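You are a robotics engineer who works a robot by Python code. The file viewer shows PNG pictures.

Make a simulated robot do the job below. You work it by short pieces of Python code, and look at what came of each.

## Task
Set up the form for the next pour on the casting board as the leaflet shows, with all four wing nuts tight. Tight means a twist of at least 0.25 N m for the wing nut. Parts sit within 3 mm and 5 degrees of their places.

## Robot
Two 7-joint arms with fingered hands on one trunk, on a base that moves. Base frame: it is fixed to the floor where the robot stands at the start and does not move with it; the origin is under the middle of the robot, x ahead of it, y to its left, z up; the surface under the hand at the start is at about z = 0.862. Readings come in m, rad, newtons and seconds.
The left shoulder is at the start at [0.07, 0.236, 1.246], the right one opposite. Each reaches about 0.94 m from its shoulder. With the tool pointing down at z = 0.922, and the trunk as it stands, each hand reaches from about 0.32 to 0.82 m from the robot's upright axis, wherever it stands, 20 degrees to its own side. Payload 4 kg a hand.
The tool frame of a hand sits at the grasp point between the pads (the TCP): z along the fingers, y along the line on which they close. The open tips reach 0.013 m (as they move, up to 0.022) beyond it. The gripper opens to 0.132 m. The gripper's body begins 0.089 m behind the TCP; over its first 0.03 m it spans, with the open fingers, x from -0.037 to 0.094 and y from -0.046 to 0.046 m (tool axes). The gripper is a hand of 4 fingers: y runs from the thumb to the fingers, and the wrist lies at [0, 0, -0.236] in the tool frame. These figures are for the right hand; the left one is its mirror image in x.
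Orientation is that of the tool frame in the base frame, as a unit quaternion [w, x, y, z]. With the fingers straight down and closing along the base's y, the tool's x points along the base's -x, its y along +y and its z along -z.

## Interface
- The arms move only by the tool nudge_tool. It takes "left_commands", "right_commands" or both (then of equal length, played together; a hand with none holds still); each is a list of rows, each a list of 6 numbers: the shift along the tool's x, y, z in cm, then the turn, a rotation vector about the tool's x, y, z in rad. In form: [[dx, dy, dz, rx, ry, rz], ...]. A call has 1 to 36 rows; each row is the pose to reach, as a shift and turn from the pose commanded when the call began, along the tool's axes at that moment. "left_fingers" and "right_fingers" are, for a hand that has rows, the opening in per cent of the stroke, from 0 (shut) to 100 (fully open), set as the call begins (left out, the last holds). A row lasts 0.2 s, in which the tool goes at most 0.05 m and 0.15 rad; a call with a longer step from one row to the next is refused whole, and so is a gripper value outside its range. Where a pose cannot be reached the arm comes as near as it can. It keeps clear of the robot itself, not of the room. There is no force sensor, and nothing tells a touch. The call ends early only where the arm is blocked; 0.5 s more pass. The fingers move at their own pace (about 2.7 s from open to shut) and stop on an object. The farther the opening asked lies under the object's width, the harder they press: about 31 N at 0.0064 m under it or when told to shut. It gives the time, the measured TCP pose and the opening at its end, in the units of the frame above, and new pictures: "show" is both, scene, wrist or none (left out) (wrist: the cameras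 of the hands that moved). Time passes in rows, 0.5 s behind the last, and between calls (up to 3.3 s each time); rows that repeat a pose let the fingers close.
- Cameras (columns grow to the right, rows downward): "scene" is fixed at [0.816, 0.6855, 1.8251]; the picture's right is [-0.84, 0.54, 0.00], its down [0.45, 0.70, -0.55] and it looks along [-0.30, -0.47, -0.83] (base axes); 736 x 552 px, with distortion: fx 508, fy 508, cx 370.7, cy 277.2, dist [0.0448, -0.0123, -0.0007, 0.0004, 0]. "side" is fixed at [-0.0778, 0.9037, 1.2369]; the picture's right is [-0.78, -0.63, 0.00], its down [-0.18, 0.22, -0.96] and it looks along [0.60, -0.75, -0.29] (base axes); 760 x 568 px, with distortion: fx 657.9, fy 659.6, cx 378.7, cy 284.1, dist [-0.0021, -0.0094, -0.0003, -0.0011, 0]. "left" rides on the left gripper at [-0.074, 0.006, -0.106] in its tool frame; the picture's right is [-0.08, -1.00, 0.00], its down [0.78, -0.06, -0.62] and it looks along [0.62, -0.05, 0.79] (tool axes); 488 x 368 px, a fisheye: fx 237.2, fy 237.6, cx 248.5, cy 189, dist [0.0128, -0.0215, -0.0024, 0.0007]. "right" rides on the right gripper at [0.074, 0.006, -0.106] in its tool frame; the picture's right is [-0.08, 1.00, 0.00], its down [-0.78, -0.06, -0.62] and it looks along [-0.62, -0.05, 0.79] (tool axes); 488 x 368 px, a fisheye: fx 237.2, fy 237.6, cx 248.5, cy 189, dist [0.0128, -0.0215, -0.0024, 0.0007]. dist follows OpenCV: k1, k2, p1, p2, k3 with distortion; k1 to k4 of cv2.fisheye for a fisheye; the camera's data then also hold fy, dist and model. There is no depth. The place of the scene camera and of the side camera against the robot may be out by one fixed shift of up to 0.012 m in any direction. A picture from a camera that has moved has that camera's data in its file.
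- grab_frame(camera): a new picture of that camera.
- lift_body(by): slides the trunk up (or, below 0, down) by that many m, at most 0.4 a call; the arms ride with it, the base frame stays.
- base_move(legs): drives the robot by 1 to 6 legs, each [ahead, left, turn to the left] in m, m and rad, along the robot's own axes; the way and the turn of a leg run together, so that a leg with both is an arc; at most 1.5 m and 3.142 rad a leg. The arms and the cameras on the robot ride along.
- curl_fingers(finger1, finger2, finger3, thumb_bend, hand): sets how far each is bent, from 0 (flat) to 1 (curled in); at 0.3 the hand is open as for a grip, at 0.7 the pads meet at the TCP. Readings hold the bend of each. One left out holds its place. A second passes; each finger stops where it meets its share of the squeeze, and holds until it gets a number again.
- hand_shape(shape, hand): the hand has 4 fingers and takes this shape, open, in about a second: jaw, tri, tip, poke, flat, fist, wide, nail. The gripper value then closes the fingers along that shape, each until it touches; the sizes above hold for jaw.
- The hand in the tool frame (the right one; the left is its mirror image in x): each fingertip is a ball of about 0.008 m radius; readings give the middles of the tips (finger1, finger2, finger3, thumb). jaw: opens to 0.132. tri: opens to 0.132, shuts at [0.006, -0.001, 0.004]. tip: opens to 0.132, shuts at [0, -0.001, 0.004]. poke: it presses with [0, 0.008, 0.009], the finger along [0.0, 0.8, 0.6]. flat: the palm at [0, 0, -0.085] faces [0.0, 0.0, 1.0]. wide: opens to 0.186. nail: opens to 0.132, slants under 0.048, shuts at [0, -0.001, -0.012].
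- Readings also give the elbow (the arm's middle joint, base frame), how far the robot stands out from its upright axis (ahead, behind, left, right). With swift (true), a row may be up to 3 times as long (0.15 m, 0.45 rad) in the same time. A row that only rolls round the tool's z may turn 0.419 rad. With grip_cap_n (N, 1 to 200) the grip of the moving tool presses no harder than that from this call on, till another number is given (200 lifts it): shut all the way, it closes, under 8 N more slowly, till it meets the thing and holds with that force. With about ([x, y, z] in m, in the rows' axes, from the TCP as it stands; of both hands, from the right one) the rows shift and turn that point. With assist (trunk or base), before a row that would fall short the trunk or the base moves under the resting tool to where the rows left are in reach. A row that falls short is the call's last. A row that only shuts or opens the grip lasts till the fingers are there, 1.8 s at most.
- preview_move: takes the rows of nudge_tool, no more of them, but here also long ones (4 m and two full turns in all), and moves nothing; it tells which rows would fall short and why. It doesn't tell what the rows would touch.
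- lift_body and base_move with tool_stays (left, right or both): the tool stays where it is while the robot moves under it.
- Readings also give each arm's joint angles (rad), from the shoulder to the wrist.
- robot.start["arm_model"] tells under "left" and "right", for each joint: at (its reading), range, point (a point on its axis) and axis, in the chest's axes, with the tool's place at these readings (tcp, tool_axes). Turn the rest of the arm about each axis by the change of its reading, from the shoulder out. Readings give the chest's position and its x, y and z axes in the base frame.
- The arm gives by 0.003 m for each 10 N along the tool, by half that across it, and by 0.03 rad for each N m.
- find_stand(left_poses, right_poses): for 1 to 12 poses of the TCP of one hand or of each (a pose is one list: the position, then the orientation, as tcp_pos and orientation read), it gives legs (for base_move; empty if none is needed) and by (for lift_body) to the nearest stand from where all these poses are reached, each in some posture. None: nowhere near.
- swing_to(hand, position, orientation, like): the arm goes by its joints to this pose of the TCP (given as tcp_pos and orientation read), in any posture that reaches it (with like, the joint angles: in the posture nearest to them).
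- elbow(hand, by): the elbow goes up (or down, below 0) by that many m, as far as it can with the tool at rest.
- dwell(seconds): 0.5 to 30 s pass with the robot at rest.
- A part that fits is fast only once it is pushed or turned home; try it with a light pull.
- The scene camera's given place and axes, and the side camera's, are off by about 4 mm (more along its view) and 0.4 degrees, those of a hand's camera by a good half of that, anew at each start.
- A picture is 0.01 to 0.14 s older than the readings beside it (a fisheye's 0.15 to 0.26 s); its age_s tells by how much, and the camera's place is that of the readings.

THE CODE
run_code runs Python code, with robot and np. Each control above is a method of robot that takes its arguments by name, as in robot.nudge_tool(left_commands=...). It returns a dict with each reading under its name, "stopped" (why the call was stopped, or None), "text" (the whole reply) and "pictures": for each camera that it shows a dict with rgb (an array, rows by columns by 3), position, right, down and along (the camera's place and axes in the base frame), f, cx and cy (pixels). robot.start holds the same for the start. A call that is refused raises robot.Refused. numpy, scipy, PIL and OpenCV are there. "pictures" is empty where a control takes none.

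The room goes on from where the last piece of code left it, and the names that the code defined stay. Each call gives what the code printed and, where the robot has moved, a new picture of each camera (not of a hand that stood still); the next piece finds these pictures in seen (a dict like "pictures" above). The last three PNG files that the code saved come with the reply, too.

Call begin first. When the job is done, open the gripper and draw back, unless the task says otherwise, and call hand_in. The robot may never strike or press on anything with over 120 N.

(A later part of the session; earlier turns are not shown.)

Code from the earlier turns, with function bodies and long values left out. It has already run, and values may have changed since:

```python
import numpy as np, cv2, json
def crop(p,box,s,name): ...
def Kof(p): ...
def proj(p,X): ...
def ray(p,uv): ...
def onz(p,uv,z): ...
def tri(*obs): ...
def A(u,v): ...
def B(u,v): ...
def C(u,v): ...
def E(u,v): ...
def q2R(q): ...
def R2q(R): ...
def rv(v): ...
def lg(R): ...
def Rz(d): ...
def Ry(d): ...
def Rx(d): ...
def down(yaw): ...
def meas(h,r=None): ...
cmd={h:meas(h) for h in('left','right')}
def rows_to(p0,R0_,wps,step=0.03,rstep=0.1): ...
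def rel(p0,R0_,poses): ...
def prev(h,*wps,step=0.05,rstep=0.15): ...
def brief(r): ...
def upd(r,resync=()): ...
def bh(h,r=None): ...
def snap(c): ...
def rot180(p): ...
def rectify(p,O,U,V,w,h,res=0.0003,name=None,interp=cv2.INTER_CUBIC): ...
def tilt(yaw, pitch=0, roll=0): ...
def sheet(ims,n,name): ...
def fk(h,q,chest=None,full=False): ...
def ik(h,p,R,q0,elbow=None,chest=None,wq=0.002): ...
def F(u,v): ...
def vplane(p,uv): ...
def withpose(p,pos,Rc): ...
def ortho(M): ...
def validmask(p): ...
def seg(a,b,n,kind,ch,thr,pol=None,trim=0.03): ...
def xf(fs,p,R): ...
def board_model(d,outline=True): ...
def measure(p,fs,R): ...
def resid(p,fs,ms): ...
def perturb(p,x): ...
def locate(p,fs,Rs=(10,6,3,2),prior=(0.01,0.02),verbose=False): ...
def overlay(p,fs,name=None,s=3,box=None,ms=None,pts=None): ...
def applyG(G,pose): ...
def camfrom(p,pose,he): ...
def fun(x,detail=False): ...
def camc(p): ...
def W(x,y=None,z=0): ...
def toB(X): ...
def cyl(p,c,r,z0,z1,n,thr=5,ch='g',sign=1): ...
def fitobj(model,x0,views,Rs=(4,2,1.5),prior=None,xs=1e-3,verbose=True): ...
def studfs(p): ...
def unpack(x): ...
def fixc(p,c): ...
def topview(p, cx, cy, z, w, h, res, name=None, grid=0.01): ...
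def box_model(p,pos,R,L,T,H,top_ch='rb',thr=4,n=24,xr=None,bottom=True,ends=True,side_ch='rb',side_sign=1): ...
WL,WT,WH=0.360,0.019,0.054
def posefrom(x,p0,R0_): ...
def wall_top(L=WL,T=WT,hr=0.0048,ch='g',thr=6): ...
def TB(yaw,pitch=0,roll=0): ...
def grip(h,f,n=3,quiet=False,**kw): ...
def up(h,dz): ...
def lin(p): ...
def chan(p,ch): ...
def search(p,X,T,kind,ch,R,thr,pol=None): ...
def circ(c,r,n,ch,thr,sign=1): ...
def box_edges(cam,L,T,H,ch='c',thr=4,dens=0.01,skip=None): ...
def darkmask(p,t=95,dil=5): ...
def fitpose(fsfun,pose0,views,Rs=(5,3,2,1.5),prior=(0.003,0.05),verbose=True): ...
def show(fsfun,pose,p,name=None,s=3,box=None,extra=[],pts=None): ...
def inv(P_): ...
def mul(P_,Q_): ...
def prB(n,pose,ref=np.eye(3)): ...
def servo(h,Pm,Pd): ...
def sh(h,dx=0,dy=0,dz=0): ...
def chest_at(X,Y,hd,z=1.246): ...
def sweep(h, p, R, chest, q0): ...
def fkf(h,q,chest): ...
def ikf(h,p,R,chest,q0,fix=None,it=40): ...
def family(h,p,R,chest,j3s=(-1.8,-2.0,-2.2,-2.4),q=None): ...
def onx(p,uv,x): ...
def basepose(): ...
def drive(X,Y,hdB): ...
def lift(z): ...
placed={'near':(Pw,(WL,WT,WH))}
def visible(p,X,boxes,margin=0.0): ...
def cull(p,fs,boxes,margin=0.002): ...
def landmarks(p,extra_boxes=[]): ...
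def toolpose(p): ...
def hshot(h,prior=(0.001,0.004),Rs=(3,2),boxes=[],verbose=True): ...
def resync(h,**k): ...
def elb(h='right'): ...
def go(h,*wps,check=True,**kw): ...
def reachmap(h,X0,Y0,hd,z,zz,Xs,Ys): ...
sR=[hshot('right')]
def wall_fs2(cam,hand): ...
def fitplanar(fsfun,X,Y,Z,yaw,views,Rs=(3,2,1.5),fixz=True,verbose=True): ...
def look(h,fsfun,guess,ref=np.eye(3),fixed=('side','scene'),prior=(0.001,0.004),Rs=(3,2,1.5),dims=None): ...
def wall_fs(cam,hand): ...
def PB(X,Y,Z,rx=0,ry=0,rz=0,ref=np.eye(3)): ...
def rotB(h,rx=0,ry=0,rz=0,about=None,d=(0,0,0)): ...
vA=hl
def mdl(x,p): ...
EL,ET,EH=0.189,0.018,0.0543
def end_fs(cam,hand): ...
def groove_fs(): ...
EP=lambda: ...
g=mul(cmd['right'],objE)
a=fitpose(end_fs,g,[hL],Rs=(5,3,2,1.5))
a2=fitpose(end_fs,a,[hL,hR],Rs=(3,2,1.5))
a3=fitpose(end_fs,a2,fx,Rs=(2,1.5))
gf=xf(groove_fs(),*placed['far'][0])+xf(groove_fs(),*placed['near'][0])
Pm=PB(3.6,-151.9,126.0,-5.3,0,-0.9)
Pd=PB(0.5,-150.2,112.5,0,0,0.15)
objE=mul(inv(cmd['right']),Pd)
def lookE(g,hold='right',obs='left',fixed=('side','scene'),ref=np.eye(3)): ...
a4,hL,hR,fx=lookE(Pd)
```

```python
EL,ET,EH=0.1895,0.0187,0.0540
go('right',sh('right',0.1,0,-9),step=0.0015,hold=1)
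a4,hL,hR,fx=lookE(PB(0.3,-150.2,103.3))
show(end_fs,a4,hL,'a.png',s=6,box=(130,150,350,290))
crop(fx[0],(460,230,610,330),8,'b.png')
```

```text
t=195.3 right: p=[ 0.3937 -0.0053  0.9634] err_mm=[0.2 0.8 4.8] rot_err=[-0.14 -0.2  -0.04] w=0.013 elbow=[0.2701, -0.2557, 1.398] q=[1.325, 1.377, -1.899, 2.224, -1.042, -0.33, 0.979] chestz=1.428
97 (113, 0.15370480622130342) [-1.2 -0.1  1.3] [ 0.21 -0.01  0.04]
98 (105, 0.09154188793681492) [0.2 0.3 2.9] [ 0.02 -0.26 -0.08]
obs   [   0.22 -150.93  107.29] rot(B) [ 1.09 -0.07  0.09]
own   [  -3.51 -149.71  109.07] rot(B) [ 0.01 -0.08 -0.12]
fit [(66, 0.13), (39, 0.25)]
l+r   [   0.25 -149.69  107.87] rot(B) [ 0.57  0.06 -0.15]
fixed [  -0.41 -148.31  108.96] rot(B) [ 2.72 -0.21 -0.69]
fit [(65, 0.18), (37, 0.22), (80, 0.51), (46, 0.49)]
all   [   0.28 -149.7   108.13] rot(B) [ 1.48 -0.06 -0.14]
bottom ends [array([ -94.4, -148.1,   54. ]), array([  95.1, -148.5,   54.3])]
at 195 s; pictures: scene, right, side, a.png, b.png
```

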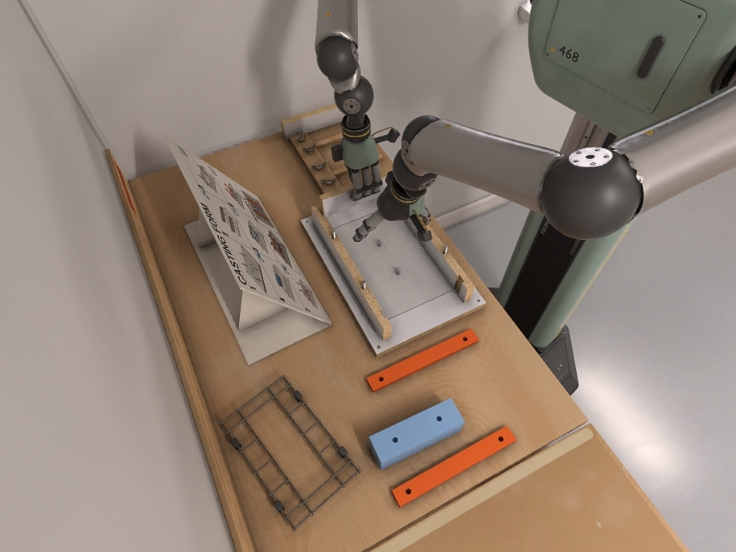

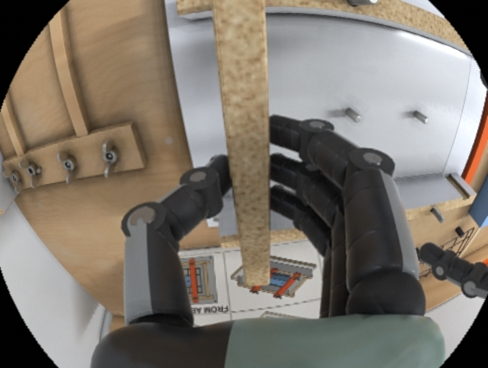

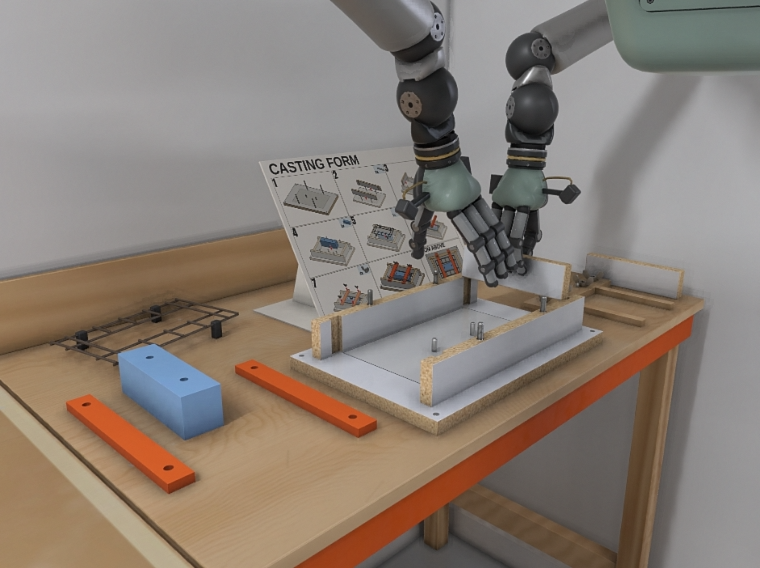

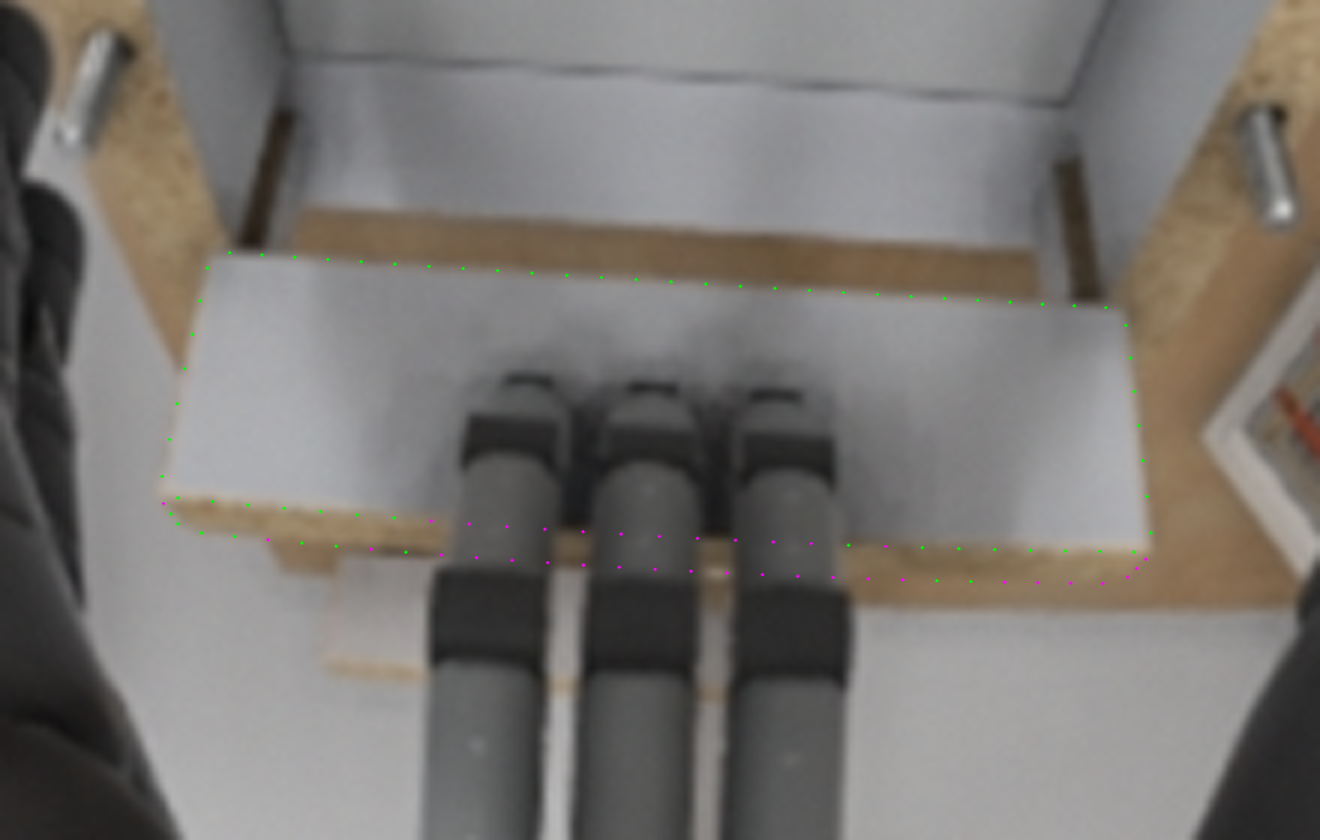

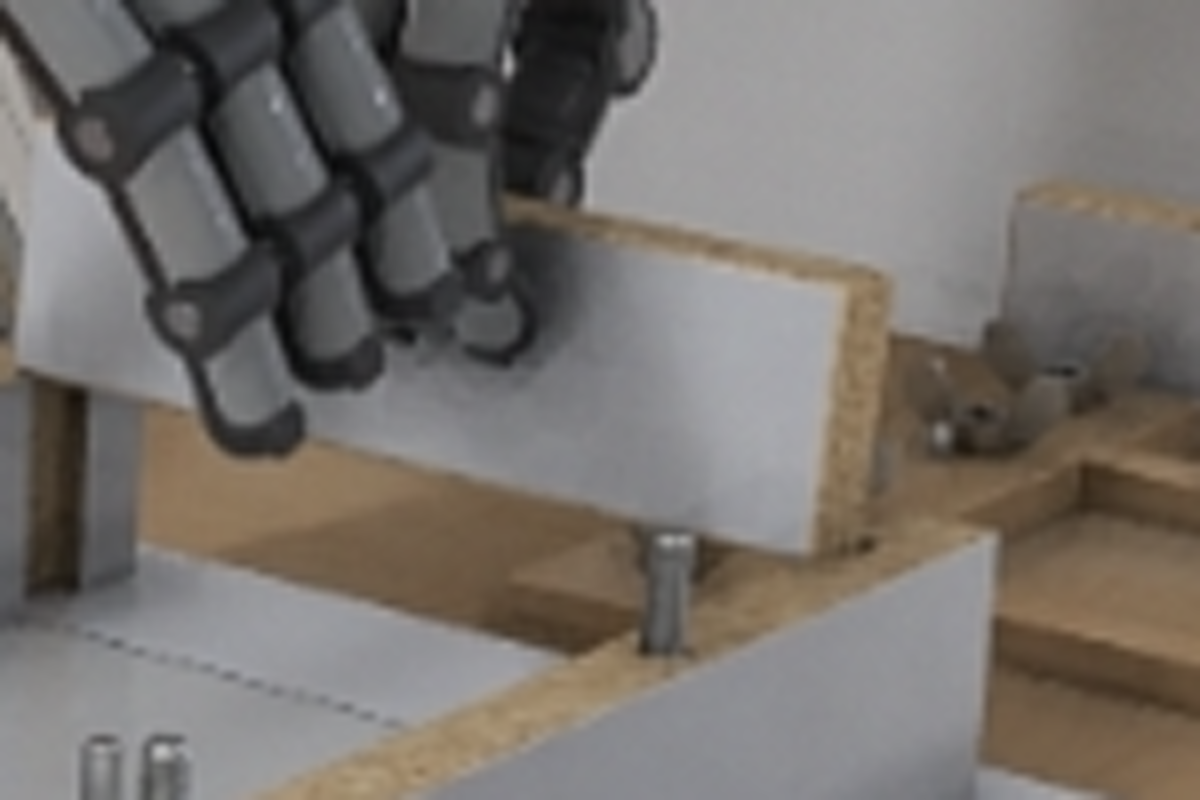

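```python
def end_ch(cam,hand,L=0.1905,T=0.019,H=0.0543,c=0.001):
    fs=[]
    def add(a,b,thr=4):
        l=np.linalg.norm(np.subtract(b,a)); fs.append(seg(a,b,max(3,int(l/0.007)),'step','c',thr,None,trim=min(0.3,0.004/l)))
    for s in(-1,1):
        if s*cam[1]>T/2+0.01:   # white face seen
            add([-L/2+c,s*T/2,-c],[L/2-c,s*T/2,-c]); add([-L/2+c,s*T/2,-H+c],[L/2-c,s*T/2,-H+c])
            for e in(-1,1): add([e*(L/2-c),s*T/2,-c],[e*(L/2-c),s*T/2,-H+c])
            add([-L/2+c,-s*(T/2-c),0],[L/2-c,-s*(T/2-c),0])
            for e in(-1,1):
                if e*cam[0]>L/2+0.05: add([e*L/2,-s*(T/2-c),-c],[e*L/2,-s*(T/2-c),-H+c])
    if abs(cam[1])<T/2+0.01:
        for s in(-1,1):
            add([-L/2+c,s*T/2,-c],[L/2-c,s*T/2,-c]); add([s*(L/2-c/2),-T/2,-c/2],[s*(L/2-c/2),T/2,-c/2])
    return fs
g=a4
def mdl(x,p): return xf(end_ch(g[1].T@(p['position']-g[0]),True,*x[6:10]),g[0]+x[:3],rv(x[3:6])@g[1])
x=fitobj(mdl,[0,0,0,0,0,0,0.1905,0.019,0.0543,0.001],[hL,hR]+fx,Rs=(2,1.5),prior=[0.003]*3+[0.05]*3+[0.002,0.0005,0.0003,0.0005]); print(x[6:]*1000)
a5=(g[0]+x[:3],rv(x[3:6])@g[1]); prB('free dims',a5); print('bottom ends',[np.round(1000*toB(a5[0]+a5[1]@[s*EL/2,0,-EH]),1) for s in(-1,1)])
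for v,n in(([hL,hR],'l+r'),(fx,'fixed'),([hL,hR]+fx,'all')):
    a=fitpose(end_ch,a5,v,Rs=(2,1.5)); prB(n,a); print('   bottom ends',[np.round(1000*toB(a[0]+a[1]@[s*EL/2,0,-EH]),1) for s in(-1,1)])
go('right',sh('right',0,0,7.5),step=0.003,hold=1)
```

```text
fit [(62, 0.14), (39, 0.14), (72, 0.16), (36, 0.15)]
[189.5103  18.9784  53.838    0.9911]
free dims [   0.16 -149.77  108.3 ] rot(B) [ 4.67  0.1  -0.12]
bottom ends [array([ -94.7, -145.2,   54.6]), array([  94.8, -145.6,   54.3])]
fit [(62, 0.13), (39, 0.16)]
l+r [   0.16 -149.72  108.29] rot(B) [ 3.26  0.06 -0.13]
   bottom ends [array([ -94.6, -146.4,   54.5]), array([  94.9, -146.9,   54.3])]
fit [(72, 0.14), (37, 0.14)]
fixed [  -0.23 -149.88  108.72] rot(B) [ 5.09  0.02 -0.46]
   bottom ends [array([ -95. , -144.3,   55. ]), array([  94.5, -145.8,   54.9])]
fit [(62, 0.14), (39, 0.13), (72, 0.18), (36, 0.22)]
all [   0.05 -149.77  108.54] rot(B) [ 4.18  0.01 -0.14]
   bottom ends [array([ -94.7, -145.6,   54.7]), array([  94.8, -146.1,   54.7])]
t=196.2 right: p=[ 0.3932 -0.0059  0.9662] err_mm=[-0.3  0.2  0.1] rot_err=[-0.14 -0.08 -0.03] w=0.0127 elbow=[0.2657, -0.2596, 1.3928] q=[1.328, 1.381, -1.894, 2.232, -1.054, -0.328, 0.988] chestz=1.4281
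at 196 s; pictures: scene, side
```

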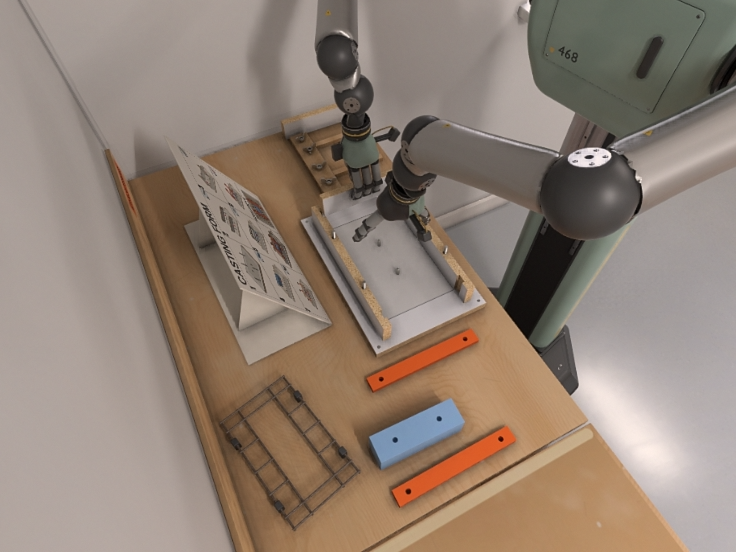

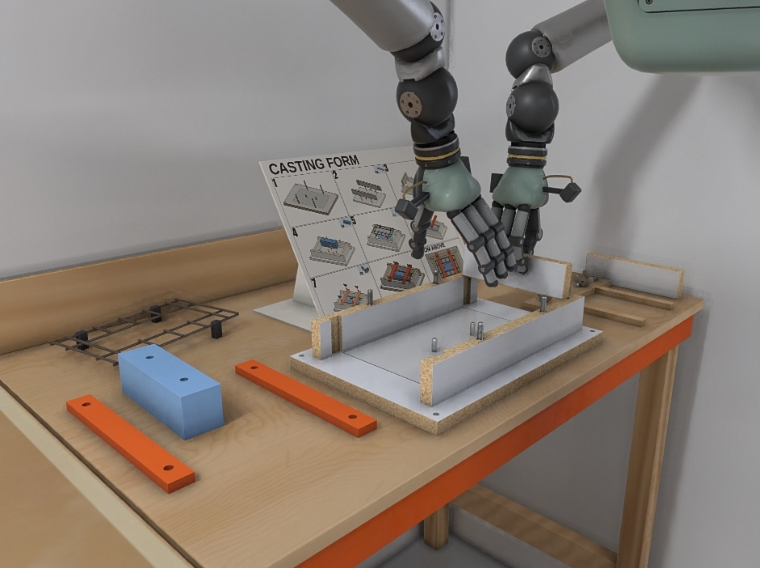

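```python
EL,ET,EH=0.1897,0.019,0.054
def end_fs(cam,hand): return end_ch(cam,hand,EL,ET,EH,0.001)
Pm,hL,hR,fx=lookE(PB(0.2,-149.8,111,4.4,0,-0.12))
Pd=PB(0.5,-150.2,111,0,0,0.15)
go('right',servo('right',Pm,Pd),step=0.006,rstep=0.02,hold=3)
Pm,hL,hR,fx=lookE(Pd)
show(end_fs,Pm,hL,'a.png',s=6,box=(130,150,350,290),extra=gf)
sheet([show(end_fs,Pm,fx[0],None,s=8,box=(460,230,610,330),extra=gf),show(end_fs,Pm,fx[1],None,s=8,box=(280,140,430,240),extra=gf)],1,'c.png')
```

```text
101 (118, 0.1411541507023769) [-0.7 -0.3  1. ] [0.23 0.02 0.07]
102 (118, 0.0992275718017129) [ 0.2  0.1 -2.5] [-0.11 -0.05 -0.15]
obs   [  -0.27 -150.63  109.21] rot(B) [ 4.17  0.01 -0.24]
own   [  -1.94 -150.35  110.01] rot(B) [ 4.41 -0.12 -0.23]
fit [(64, 0.08), (40, 0.17)]
l+r   [  -0.32 -150.31  109.37] rot(B) [ 4.02 -0.   -0.22]
fixed [  -0.9  -150.87  110.06] rot(B) [ 5.18 -0.02 -0.22]
fit [(64, 0.2), (40, 0.13), (70, 0.25), (42, 0.17)]
all   [  -0.53 -150.33  109.71] rot(B) [ 4.44  0.12 -0.22]
bottom ends [array([ -95.5, -145.8,   56.1]), array([  94.2, -146.5,   55.7])]
t=197.9 right: p=[ 0.3953 -0.0065  0.9666] err_mm=[ 0.9  0.5 -0.6] rot_err=[-0.39  0.12 -0.05] w=0.0127 elbow=[0.2916, -0.2471, 1.3916] q=[1.344, 1.304, -1.888, 2.234, -1.159, -0.37, 1.091] chestz=1.4283
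105 (119, 0.13899910294871198) [-0.9 -0.2  1.2] [0.22 0.01 0.06]
106 (100, 0.09569348934631143) [ 1.1  0.2 -0.9] [-0.29  0.03  0.04]
obs   [   1.5  -150.31  112.17] rot(B) [-0.22 -0.14  0.68]
own   [   0.44 -149.88  112.4 ] rot(B) [ 0.01 -0.16  0.31]
fit [(61, 0.12), (40, 0.13)]
l+r   [   1.69 -149.83  112.28] rot(B) [-0.64  0.06  0.32]
fixed [   1.21 -150.26  112.46] rot(B) [0.42 0.04 0.26]
fit [(61, 0.16), (40, 0.15), (73, 0.19), (37, 0.14)]
all   [   1.47 -149.84  112.44] rot(B) [-0.29  0.05  0.33]
bottom ends [array([ -93.4, -150.7,   58.5]), array([  96.3, -149.6,   58.4])]
at 198 s; pictures: scene, right, side, a.png, c.png
```

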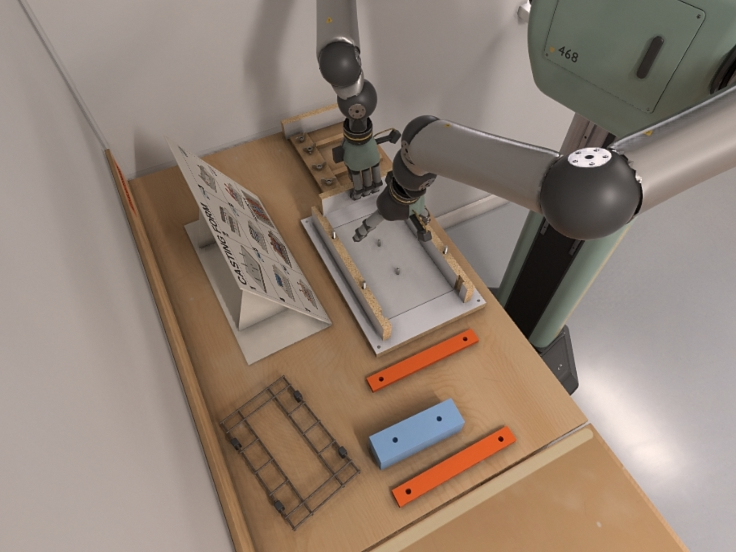

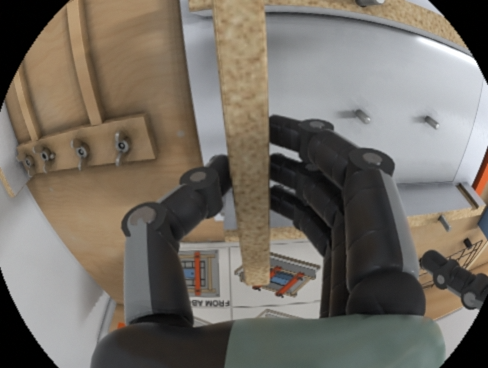

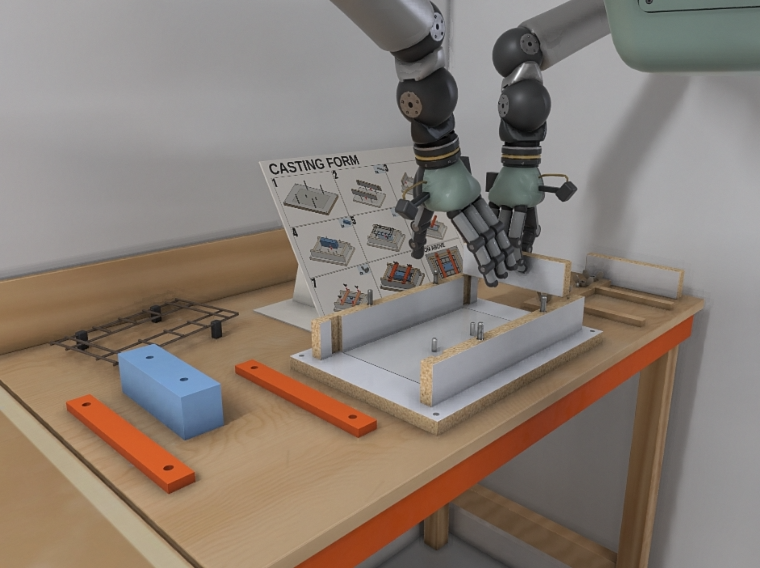

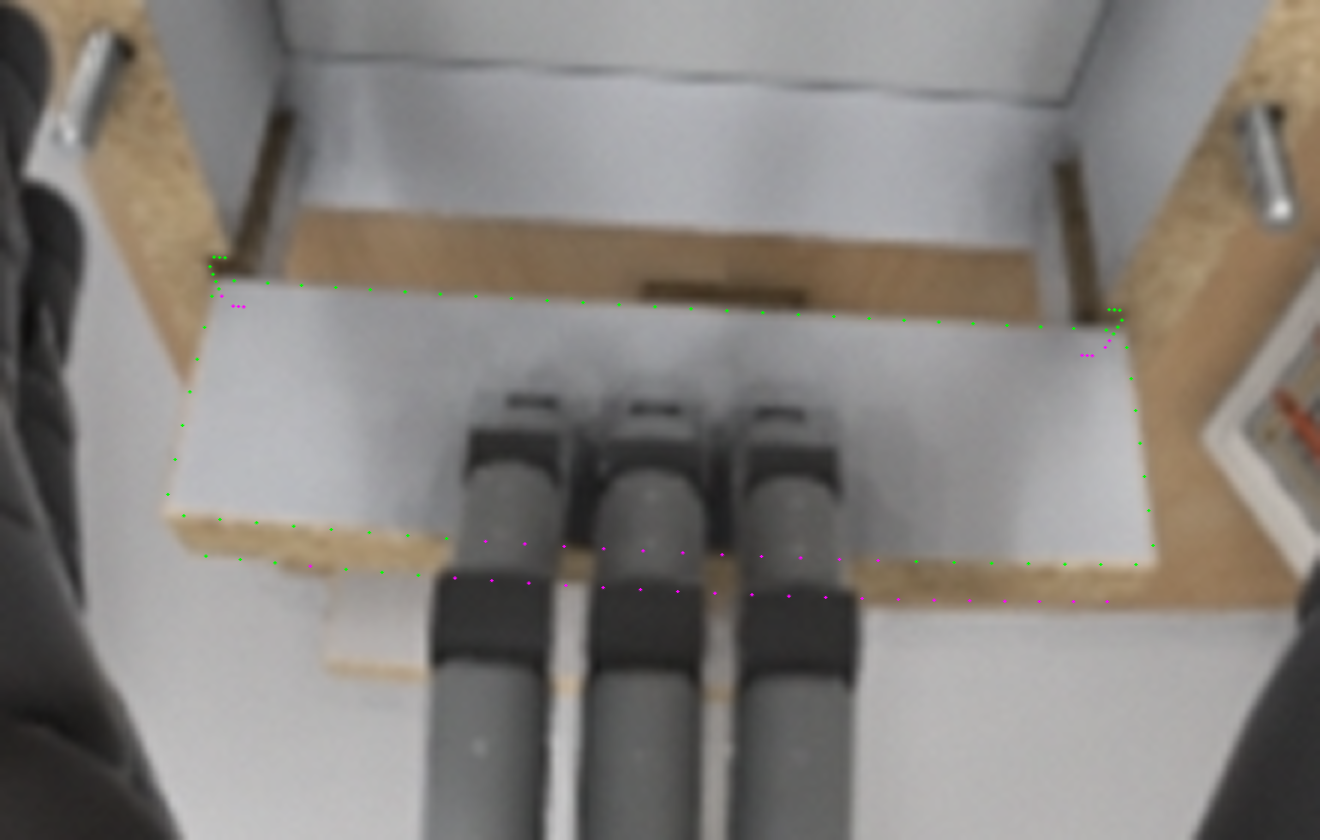

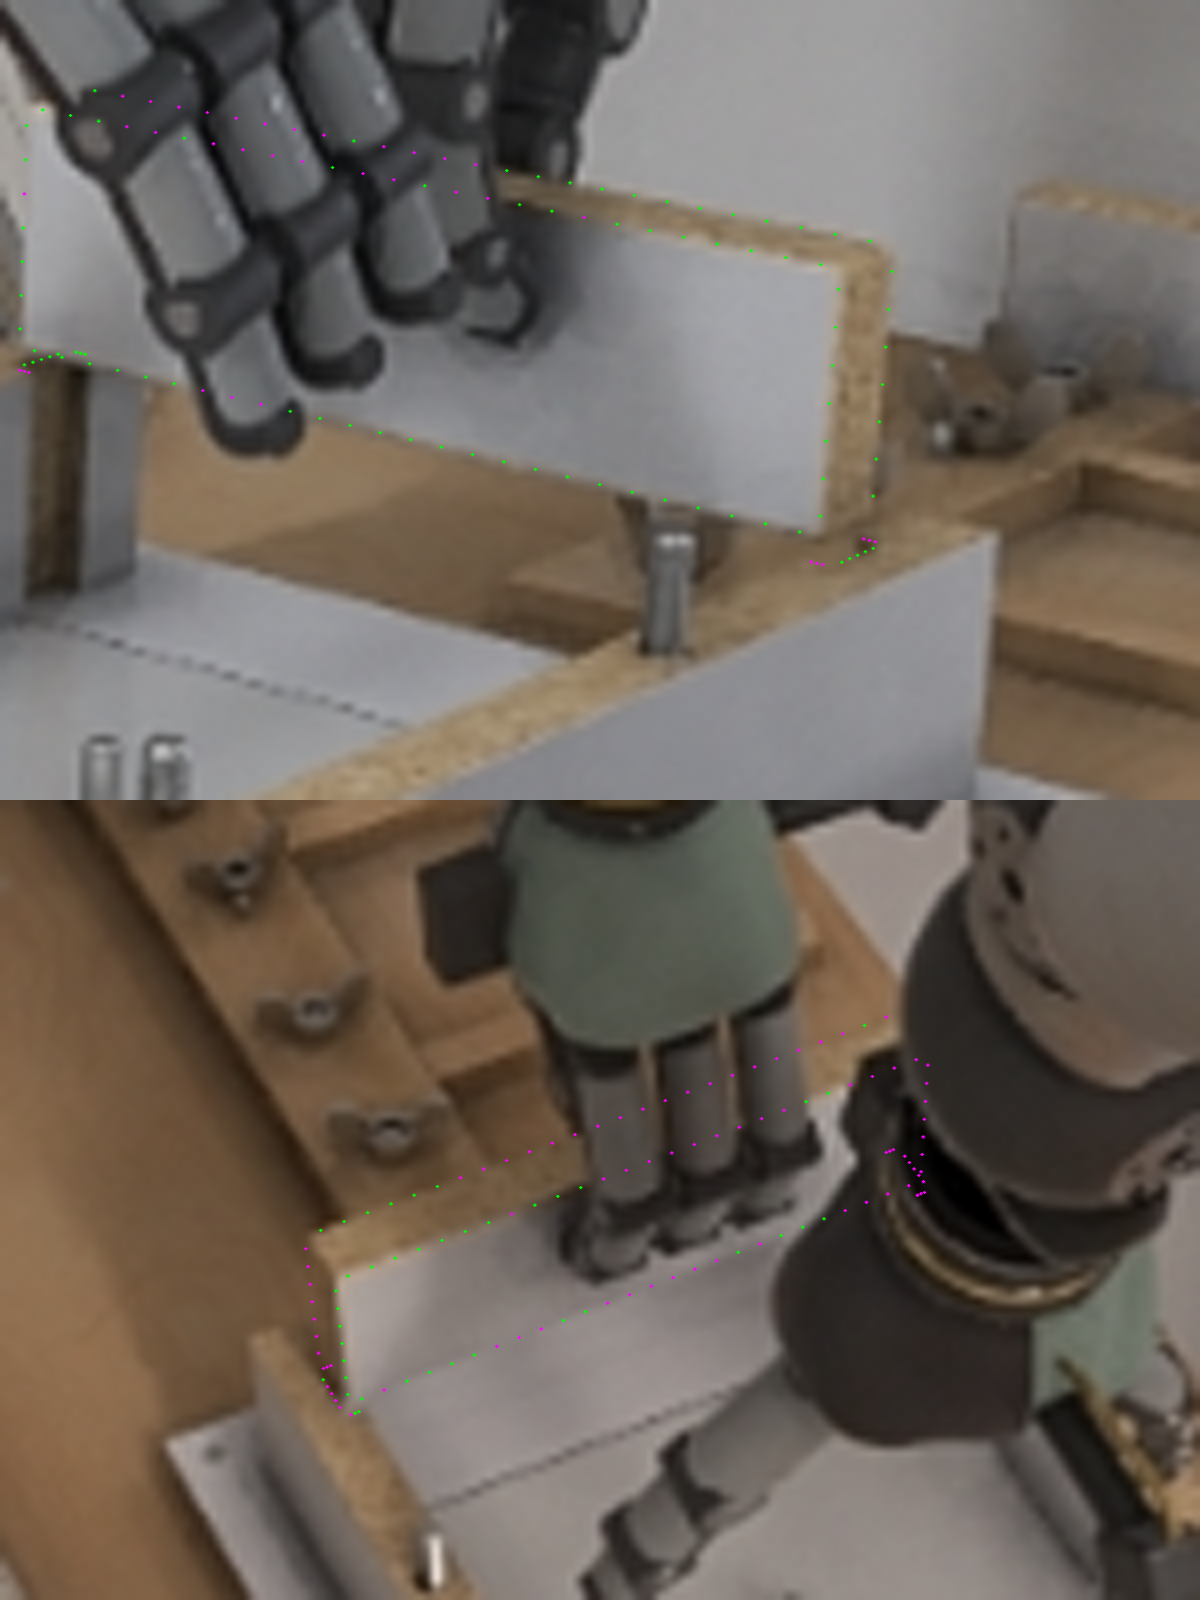

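```python
go('right',rotB('right',0,0,-0.15,d=(-0.9,-0.1,-1)),hold=1,quiet=True)
go('right',sh('right',0,0,-7),step=0.0012,hold=1)
Pm,hL,hR,fx=lookE(PB(0.5,-150,105.5))
show(end_fs,Pm,hL,'a.png',s=6,box=(130,150,350,290))
```

```text
t=200.0 right: p=[ 0.3939 -0.0061  0.9575] err_mm=[ 0.4  1.  -1.7] rot_err=[-0.39  0.12  0.1 ] w=0.0127 elbow=[0.291, -0.2472, 1.3891] q=[1.323, 1.299, -1.895, 2.222, -1.134, -0.384, 1.077] chestz=1.4282
109 (118, 0.1389141640146446) [-0.9 -0.1  1.2] [0.22 0.01 0.06]
110 (97, 0.0923861513836898) [0.6 0.  0.1] [-0.38  0.    0.17]
obs   [   0.53 -151.03  104.81] rot(B) [-0.24  0.16  0.07]
own   [  -0.23 -150.19  105.47] rot(B) [ 0.   -0.03  0.25]
fit [(65, 0.14), (38, 0.12)]
l+r   [   0.33 -150.18  105.23] rot(B) [-0.58  0.03  0.26]
fixed [  -0.5  -150.5   104.45] rot(B) [ 0.16 -0.03  0.12]
fit [(67, 0.25), (40, 0.17), (72, 0.28), (33, 0.3)]
all   [  -0.07 -150.16  104.98] rot(B) [-0.88 -0.15  0.29]
bottom ends [array([ -94.8, -151.5,   50.7]), array([  94.9, -150.5,   51.2])]
at 200 s; pictures: scene, right, side, a.png
```

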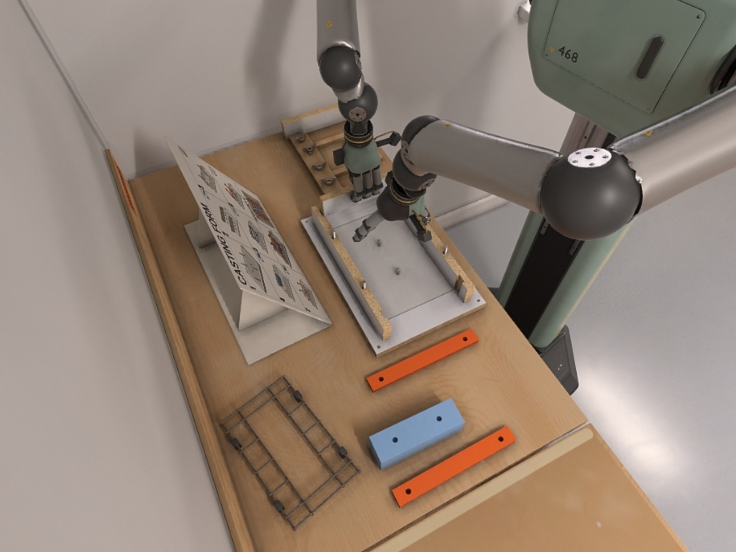

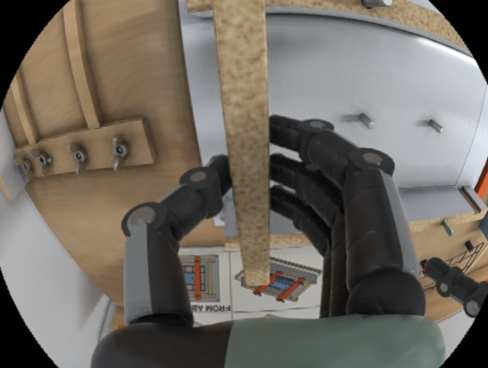

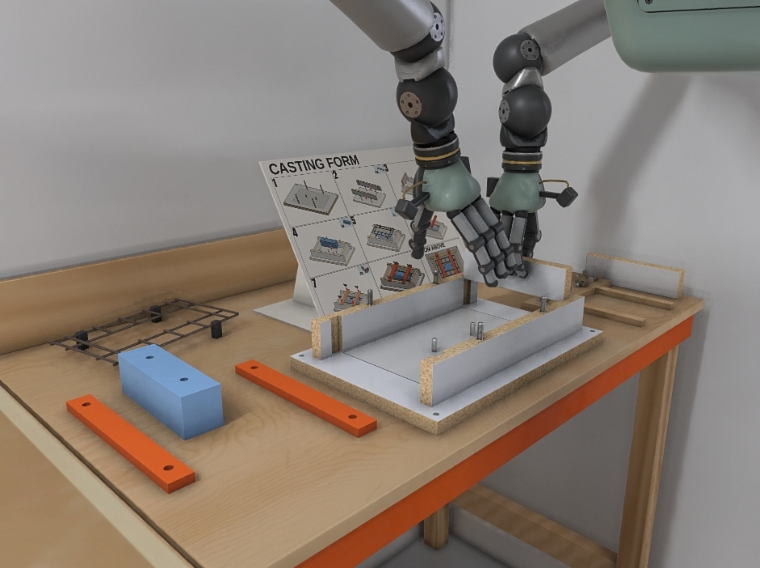

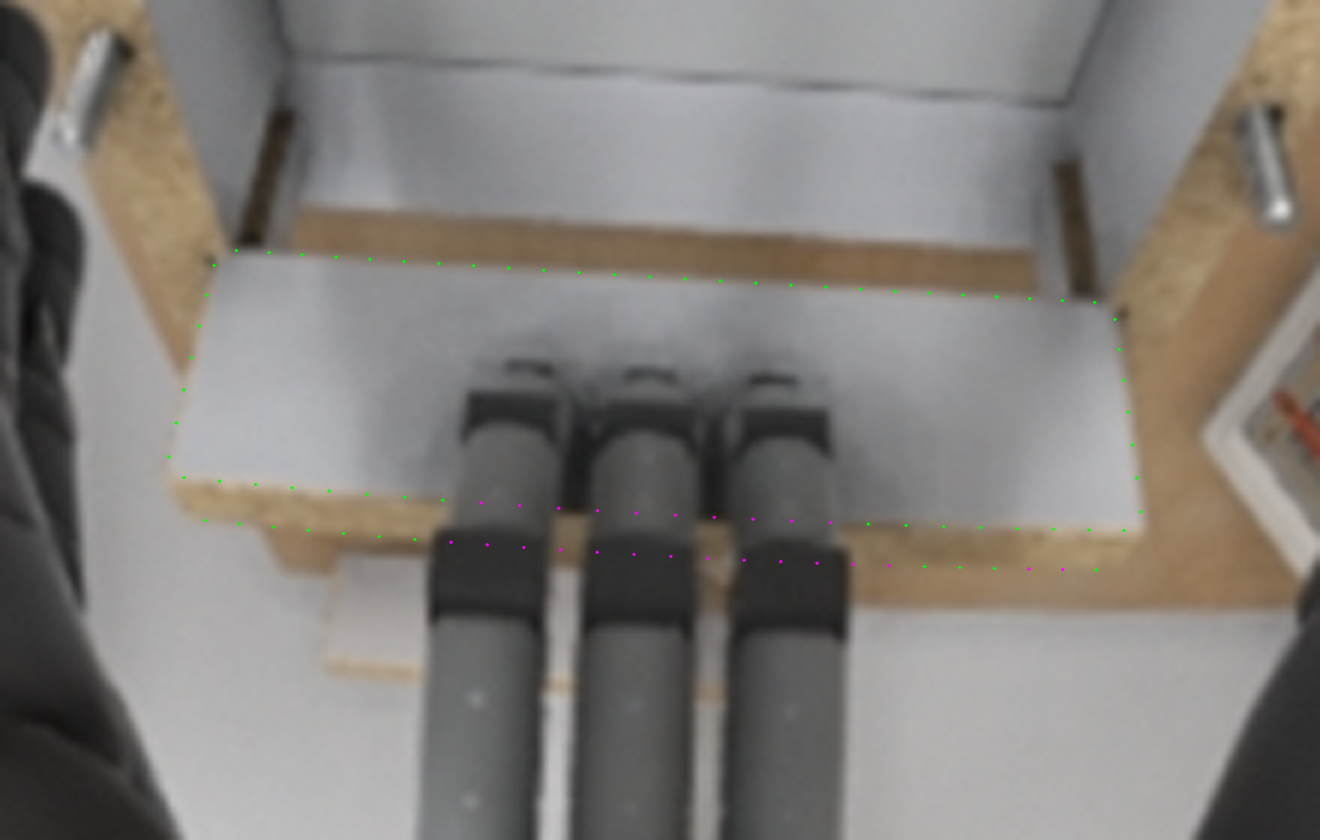

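```python
z=104.9
for dz in (15,18,17.6):
    go('right',sh('right',0.1,0,-dz),step=0.003,hold=1); z-=dz
    Pm,hL,hR,fx=lookE(PB(0.4,-150.2,z))
    if toB(Pm[0])[2]*1000-z>2: print('held up'); break
show(end_fs,Pm,hL,'a.png',s=6,box=(130,120,350,260))
```

```text
t=201.5 right: p=[ 0.3947 -0.0061  0.9439] err_mm=[ 1.1  1.  -0.3] rot_err=[-0.39  0.12  0.1 ] w=0.0126 elbow=[0.2935, -0.2433, 1.383] q=[1.288, 1.279, -1.906, 2.187, -1.091, -0.405, 1.051] chestz=1.4282
113 (90, 0.1472925324656461) [-0.8 -0.3  1.2] [0.24 0.01 0.06]
114 (89, 0.07190807625519889) [1.  0.  0.2] [-0.3  -0.02  0.24]
obs   [   1.03 -150.11   90.28] rot(B) [-1.47 -0.17  0.11]
own   [   0.32 -149.84   90.44] rot(B) [ 0.01 -0.24  0.35]
fit [(48, 0.22), (40, 0.13)]
l+r   [   0.85 -149.79   90.4 ] rot(B) [-1.81 -0.22  0.34]
fixed [  -0.19 -149.7    88.86] rot(B) [-0.32 -0.18  0.27]
fit [(46, 0.61), (37, 0.36), (66, 0.23), (39, 0.18)]
all   [   0.15 -149.84   89.28] rot(B) [ 0.27 -0.4   0.38]
bottom ends [array([ -94.3, -150.2,   34.6]), array([  95.4, -148.9,   35.9])]
t=203.4 right: p=[ 0.3957 -0.0069  0.9268] err_mm=[2.  0.2 0.6] rot_err=[-0.39  0.12  0.1 ] w=0.0126 elbow=[0.2953, -0.2406, 1.3747] q=[1.25, 1.258, -1.916, 2.147, -1.042, -0.422, 1.021] chestz=1.4282
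117 (87, 0.16297912096855818) [-0.8 -0.2  1.3] [0.26 0.02 0.07]
118 (84, 0.09182506469570823) [ 0.   0.2 -0.1] [-0.32  0.14  0.2 ]
obs   [  -0.4  -151.3    71.02] rot(B) [-0.93 -0.01  0.18]
own   [   0.43 -149.76   69.3 ] rot(B) [ 0.12 -1.2   0.16]
fit [(48, 0.21), (36, 0.31)]
l+r   [  -0.38 -149.87   71.82] rot(B) [-1.43 -0.06  0.27]
fixed [  -0.36 -149.9    71.96] rot(B) [-0.24 -0.2   0.37]
fit [(46, 0.2), (36, 0.25), (57, 0.24), (39, 0.19)]
all   [  -0.44 -149.87   71.94] rot(B) [-0.99 -0.07  0.29]
bottom ends [array([ -95.2, -151.3,   17.8]), array([  94.5, -150.3,   18.1])]
t=205.1 right: p=[ 0.3942 -0.0064  0.9098] err_mm=[0.4 0.7 1.2] rot_err=[-0.39  0.12  0.1 ] w=0.0127 elbow=[0.3042, -0.2361, 1.3699] q=[1.211, 1.239, -1.925, 2.103, -0.99, -0.435, 0.984] chestz=1.4283
121 (71, 0.15989668964509252) [-0.1 -0.1  1.5] [0.31 0.23 0.09]
122 (67, 0.10408611217310179) [ 0.7 -0.3 -0. ] [-0.36  0.04  0.28]
obs   [   0.73 -151.9    52.97] rot(B) [-0.    0.03  0.13]
own   [  13.24 -150.34   51.39] rot(B) [-0.1   1.03  0.23]
fit [(32, 0.14), (22, 0.21)]
l+r   [   1.13 -150.57   53.81] rot(B) [-0.31  0.02  0.15]
fixed [   1.64 -149.48   55.44] rot(B) [-0.63 -0.63  0.29]
fit [(33, 0.23), (17, 0.19), (46, 0.43), (45, 0.23)]
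all   [   1.22 -150.57   54.06] rot(B) [-0.34  0.04  0.13]
bottom ends [array([ -93.7, -151.1,    0.1]), array([  96. , -150.7,    0. ])]
at 205 s; pictures: scene, right, side, a.png
```

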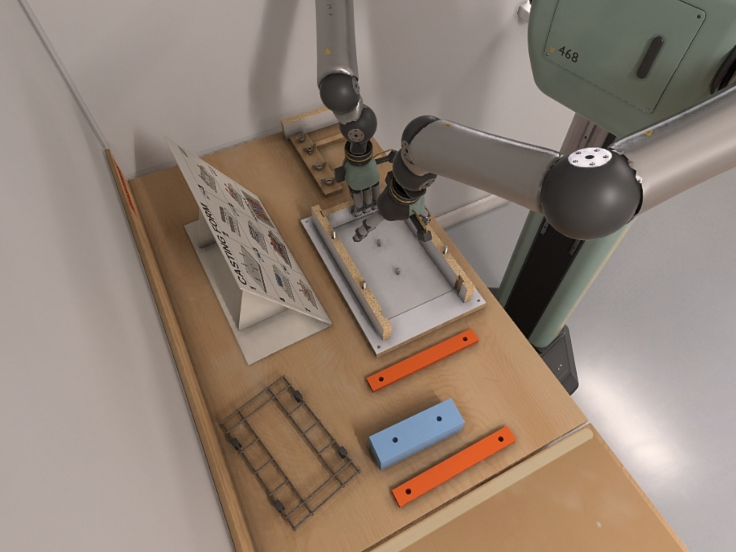

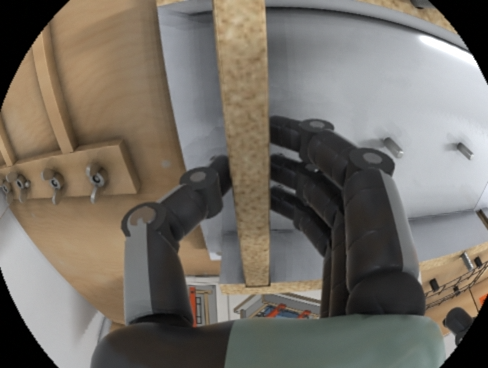

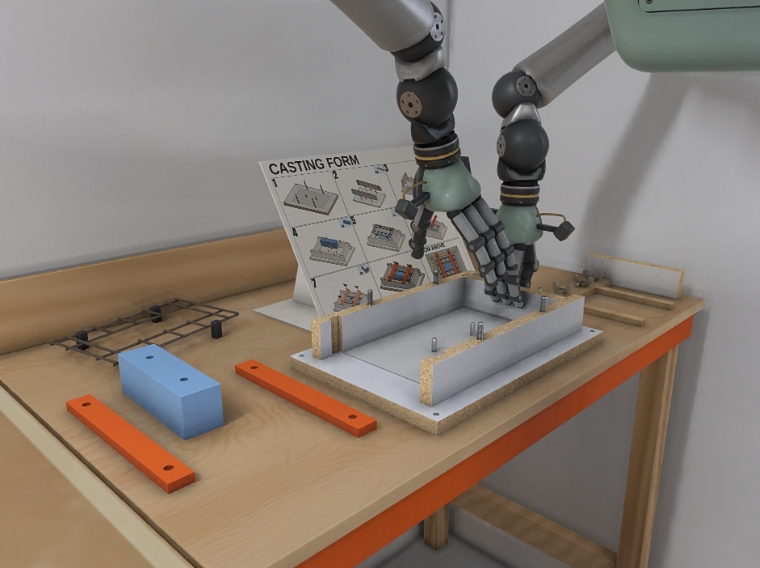

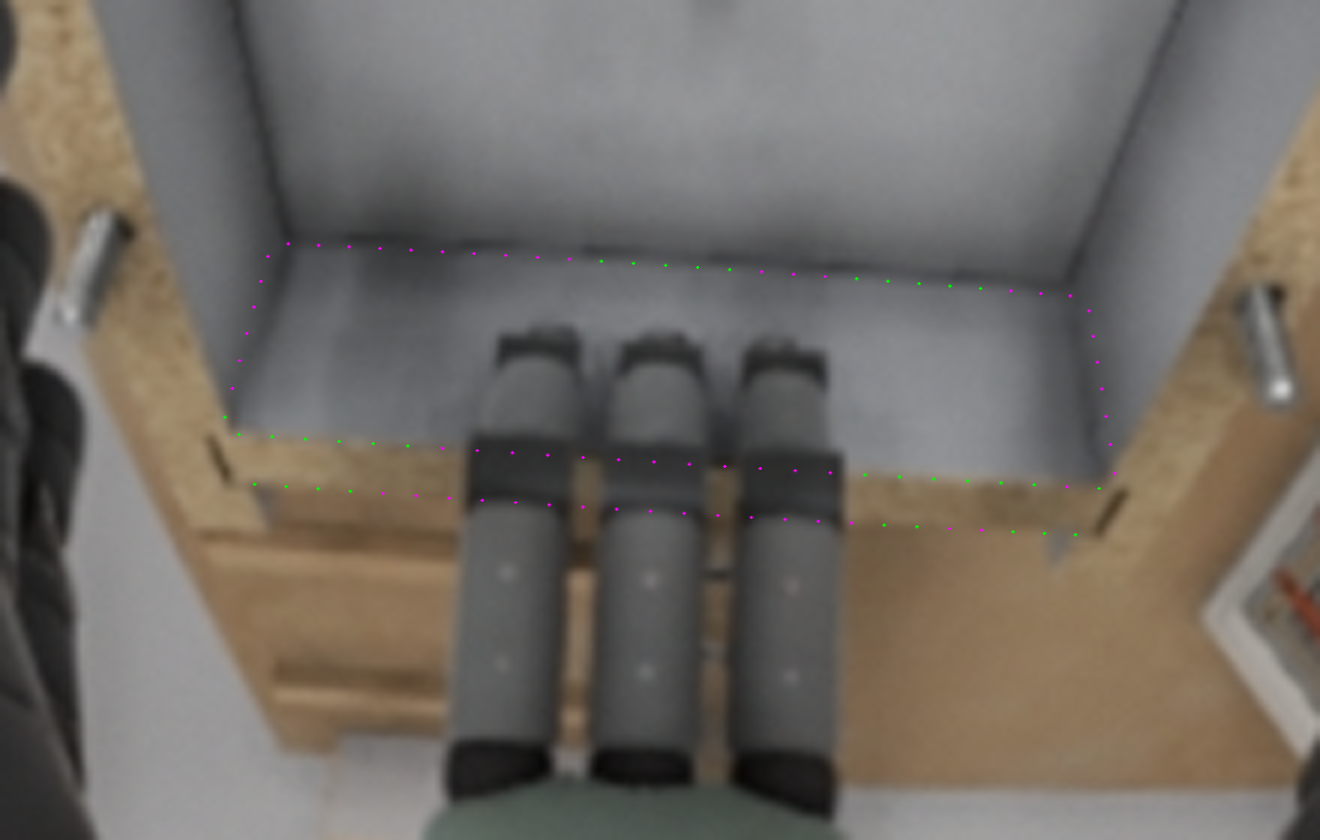

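```python
grip('right',25,n=4)
go('right',sh('right',0,0,95),step=0.02,quiet=True)
placed['endR']=(PB(0.9,-150.4,54.1,0,0,0.15),(EL,ET,EH))
go('left',(W(0.0,0.085,0.13),TB(90,-12)),hold=3); vG=hshot('left')
topview(vG,0,0.14,0.0543,0.12,0.24,0.0002,'a.png')
go('left',(W(0.0,0.33,0.20),TB(90)),quiet=True)
go('right',(W(0.03,-0.15,0.15),TB(90)),(W(0.03,-0.15,0.15),TB(170)),quiet=True); elb()
for X,Y,hd in [(-0.44,0.19,14.5),(-0.44,0.17,14.5)]:
    for zz in (0.022,0.13): reachmap('right',X,Y,hd,1.42,zz,(0.02,-0.04),(0.15,0.0,-0.15,-0.3,-0.42,-0.51))
```

```text
w 0.0339 [[0.0228, 0.024, 0.0051], [0.0002, 0.0248, 0.0051], [-0.0222, 0.024, 0.0049], [0.0008, -0.0259, 0.0037]] [0.61, 0.6, 0.6, 0.6]
t=210.6 left: p=[0.4176 0.2244 0.9987] err_mm=[-1.6 -0.2 -0.2] rot_err=[ 0.03 -0.05 -0.1 ] w=0.1312 elbow=[0.3806, 0.4111, 1.4405] q=[1.632, -0.407, -2.073, 1.431, -1.264, 0.126, 0.003] chestz=1.4389
125 (188, 0.14756846682754649) [0.  0.4 0.9] [-0.02  0.28 -0.11]
   elbow B [-0.0811 -0.3956  0.5392] gap 0.1
stand -0.44 0.19 14.5 1.42 tcp z 0.022   Y: (0.15, 0.0, -0.15, -0.3, -0.42, -0.51)
 0.02  0.47/ 0.41 0.47/ 0.27 0.51/ 0.18 0.61/ 0.15 0.65/ 0.15 0.66/ 0.17
-0.04  0.44/ 0.41 0.44/ 0.26 0.51/ 0.16 0.70/ 0.14 0.76/ 0.14 0.77/ 0.14
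stand -0.44 0.19 14.5 1.42 tcp z 0.13   Y: (0.15, 0.0, -0.15, -0.3, -0.42, -0.51)
 0.02  0.36/ 0.40 0.30/ 0.25 0.27/ 0.16 0.26/ 0.13 0.28/ 0.13 0.29/ 0.15
-0.04  0.34/ 0.40 0.21/ 0.24 0.23/ 0.14 0.29/ 0.13 0.32/ 0.13 0.34/ 0.13
stand -0.44 0.17 14.5 1.42 tcp z 0.022   Y: (0.15, 0.0, -0.15, -0.3, -0.42, -0.51)
 0.02  0.46/ 0.41 0.47/ 0.27 0.49/ 0.17 0.60/ 0.13 0.65/ 0.13 0.66/ 0.14
-0.04  0.43/ 0.41 0.45/ 0.25 0.49/ 0.15 0.69/ 0.12 0.75/ 0.12 0.77/ 0.12
stand -0.44 0.17 14.5 1.42 tcp z 0.13   Y: (0.15, 0.0, -0.15, -0.3, -0.42, -0.51)
 0.02  0.37/ 0.40 0.31/ 0.25 0.27/ 0.15 0.25/ 0.12 0.27/ 0.11 0.29/ 0.12
-0.04  0.36/ 0.40 0.21/ 0.24 0.24/ 0.13 0.29/ 0.11 0.31/ 0.11 0.33/ 0.11
at 220 s; pictures: scene, right, left, side, a.png
```

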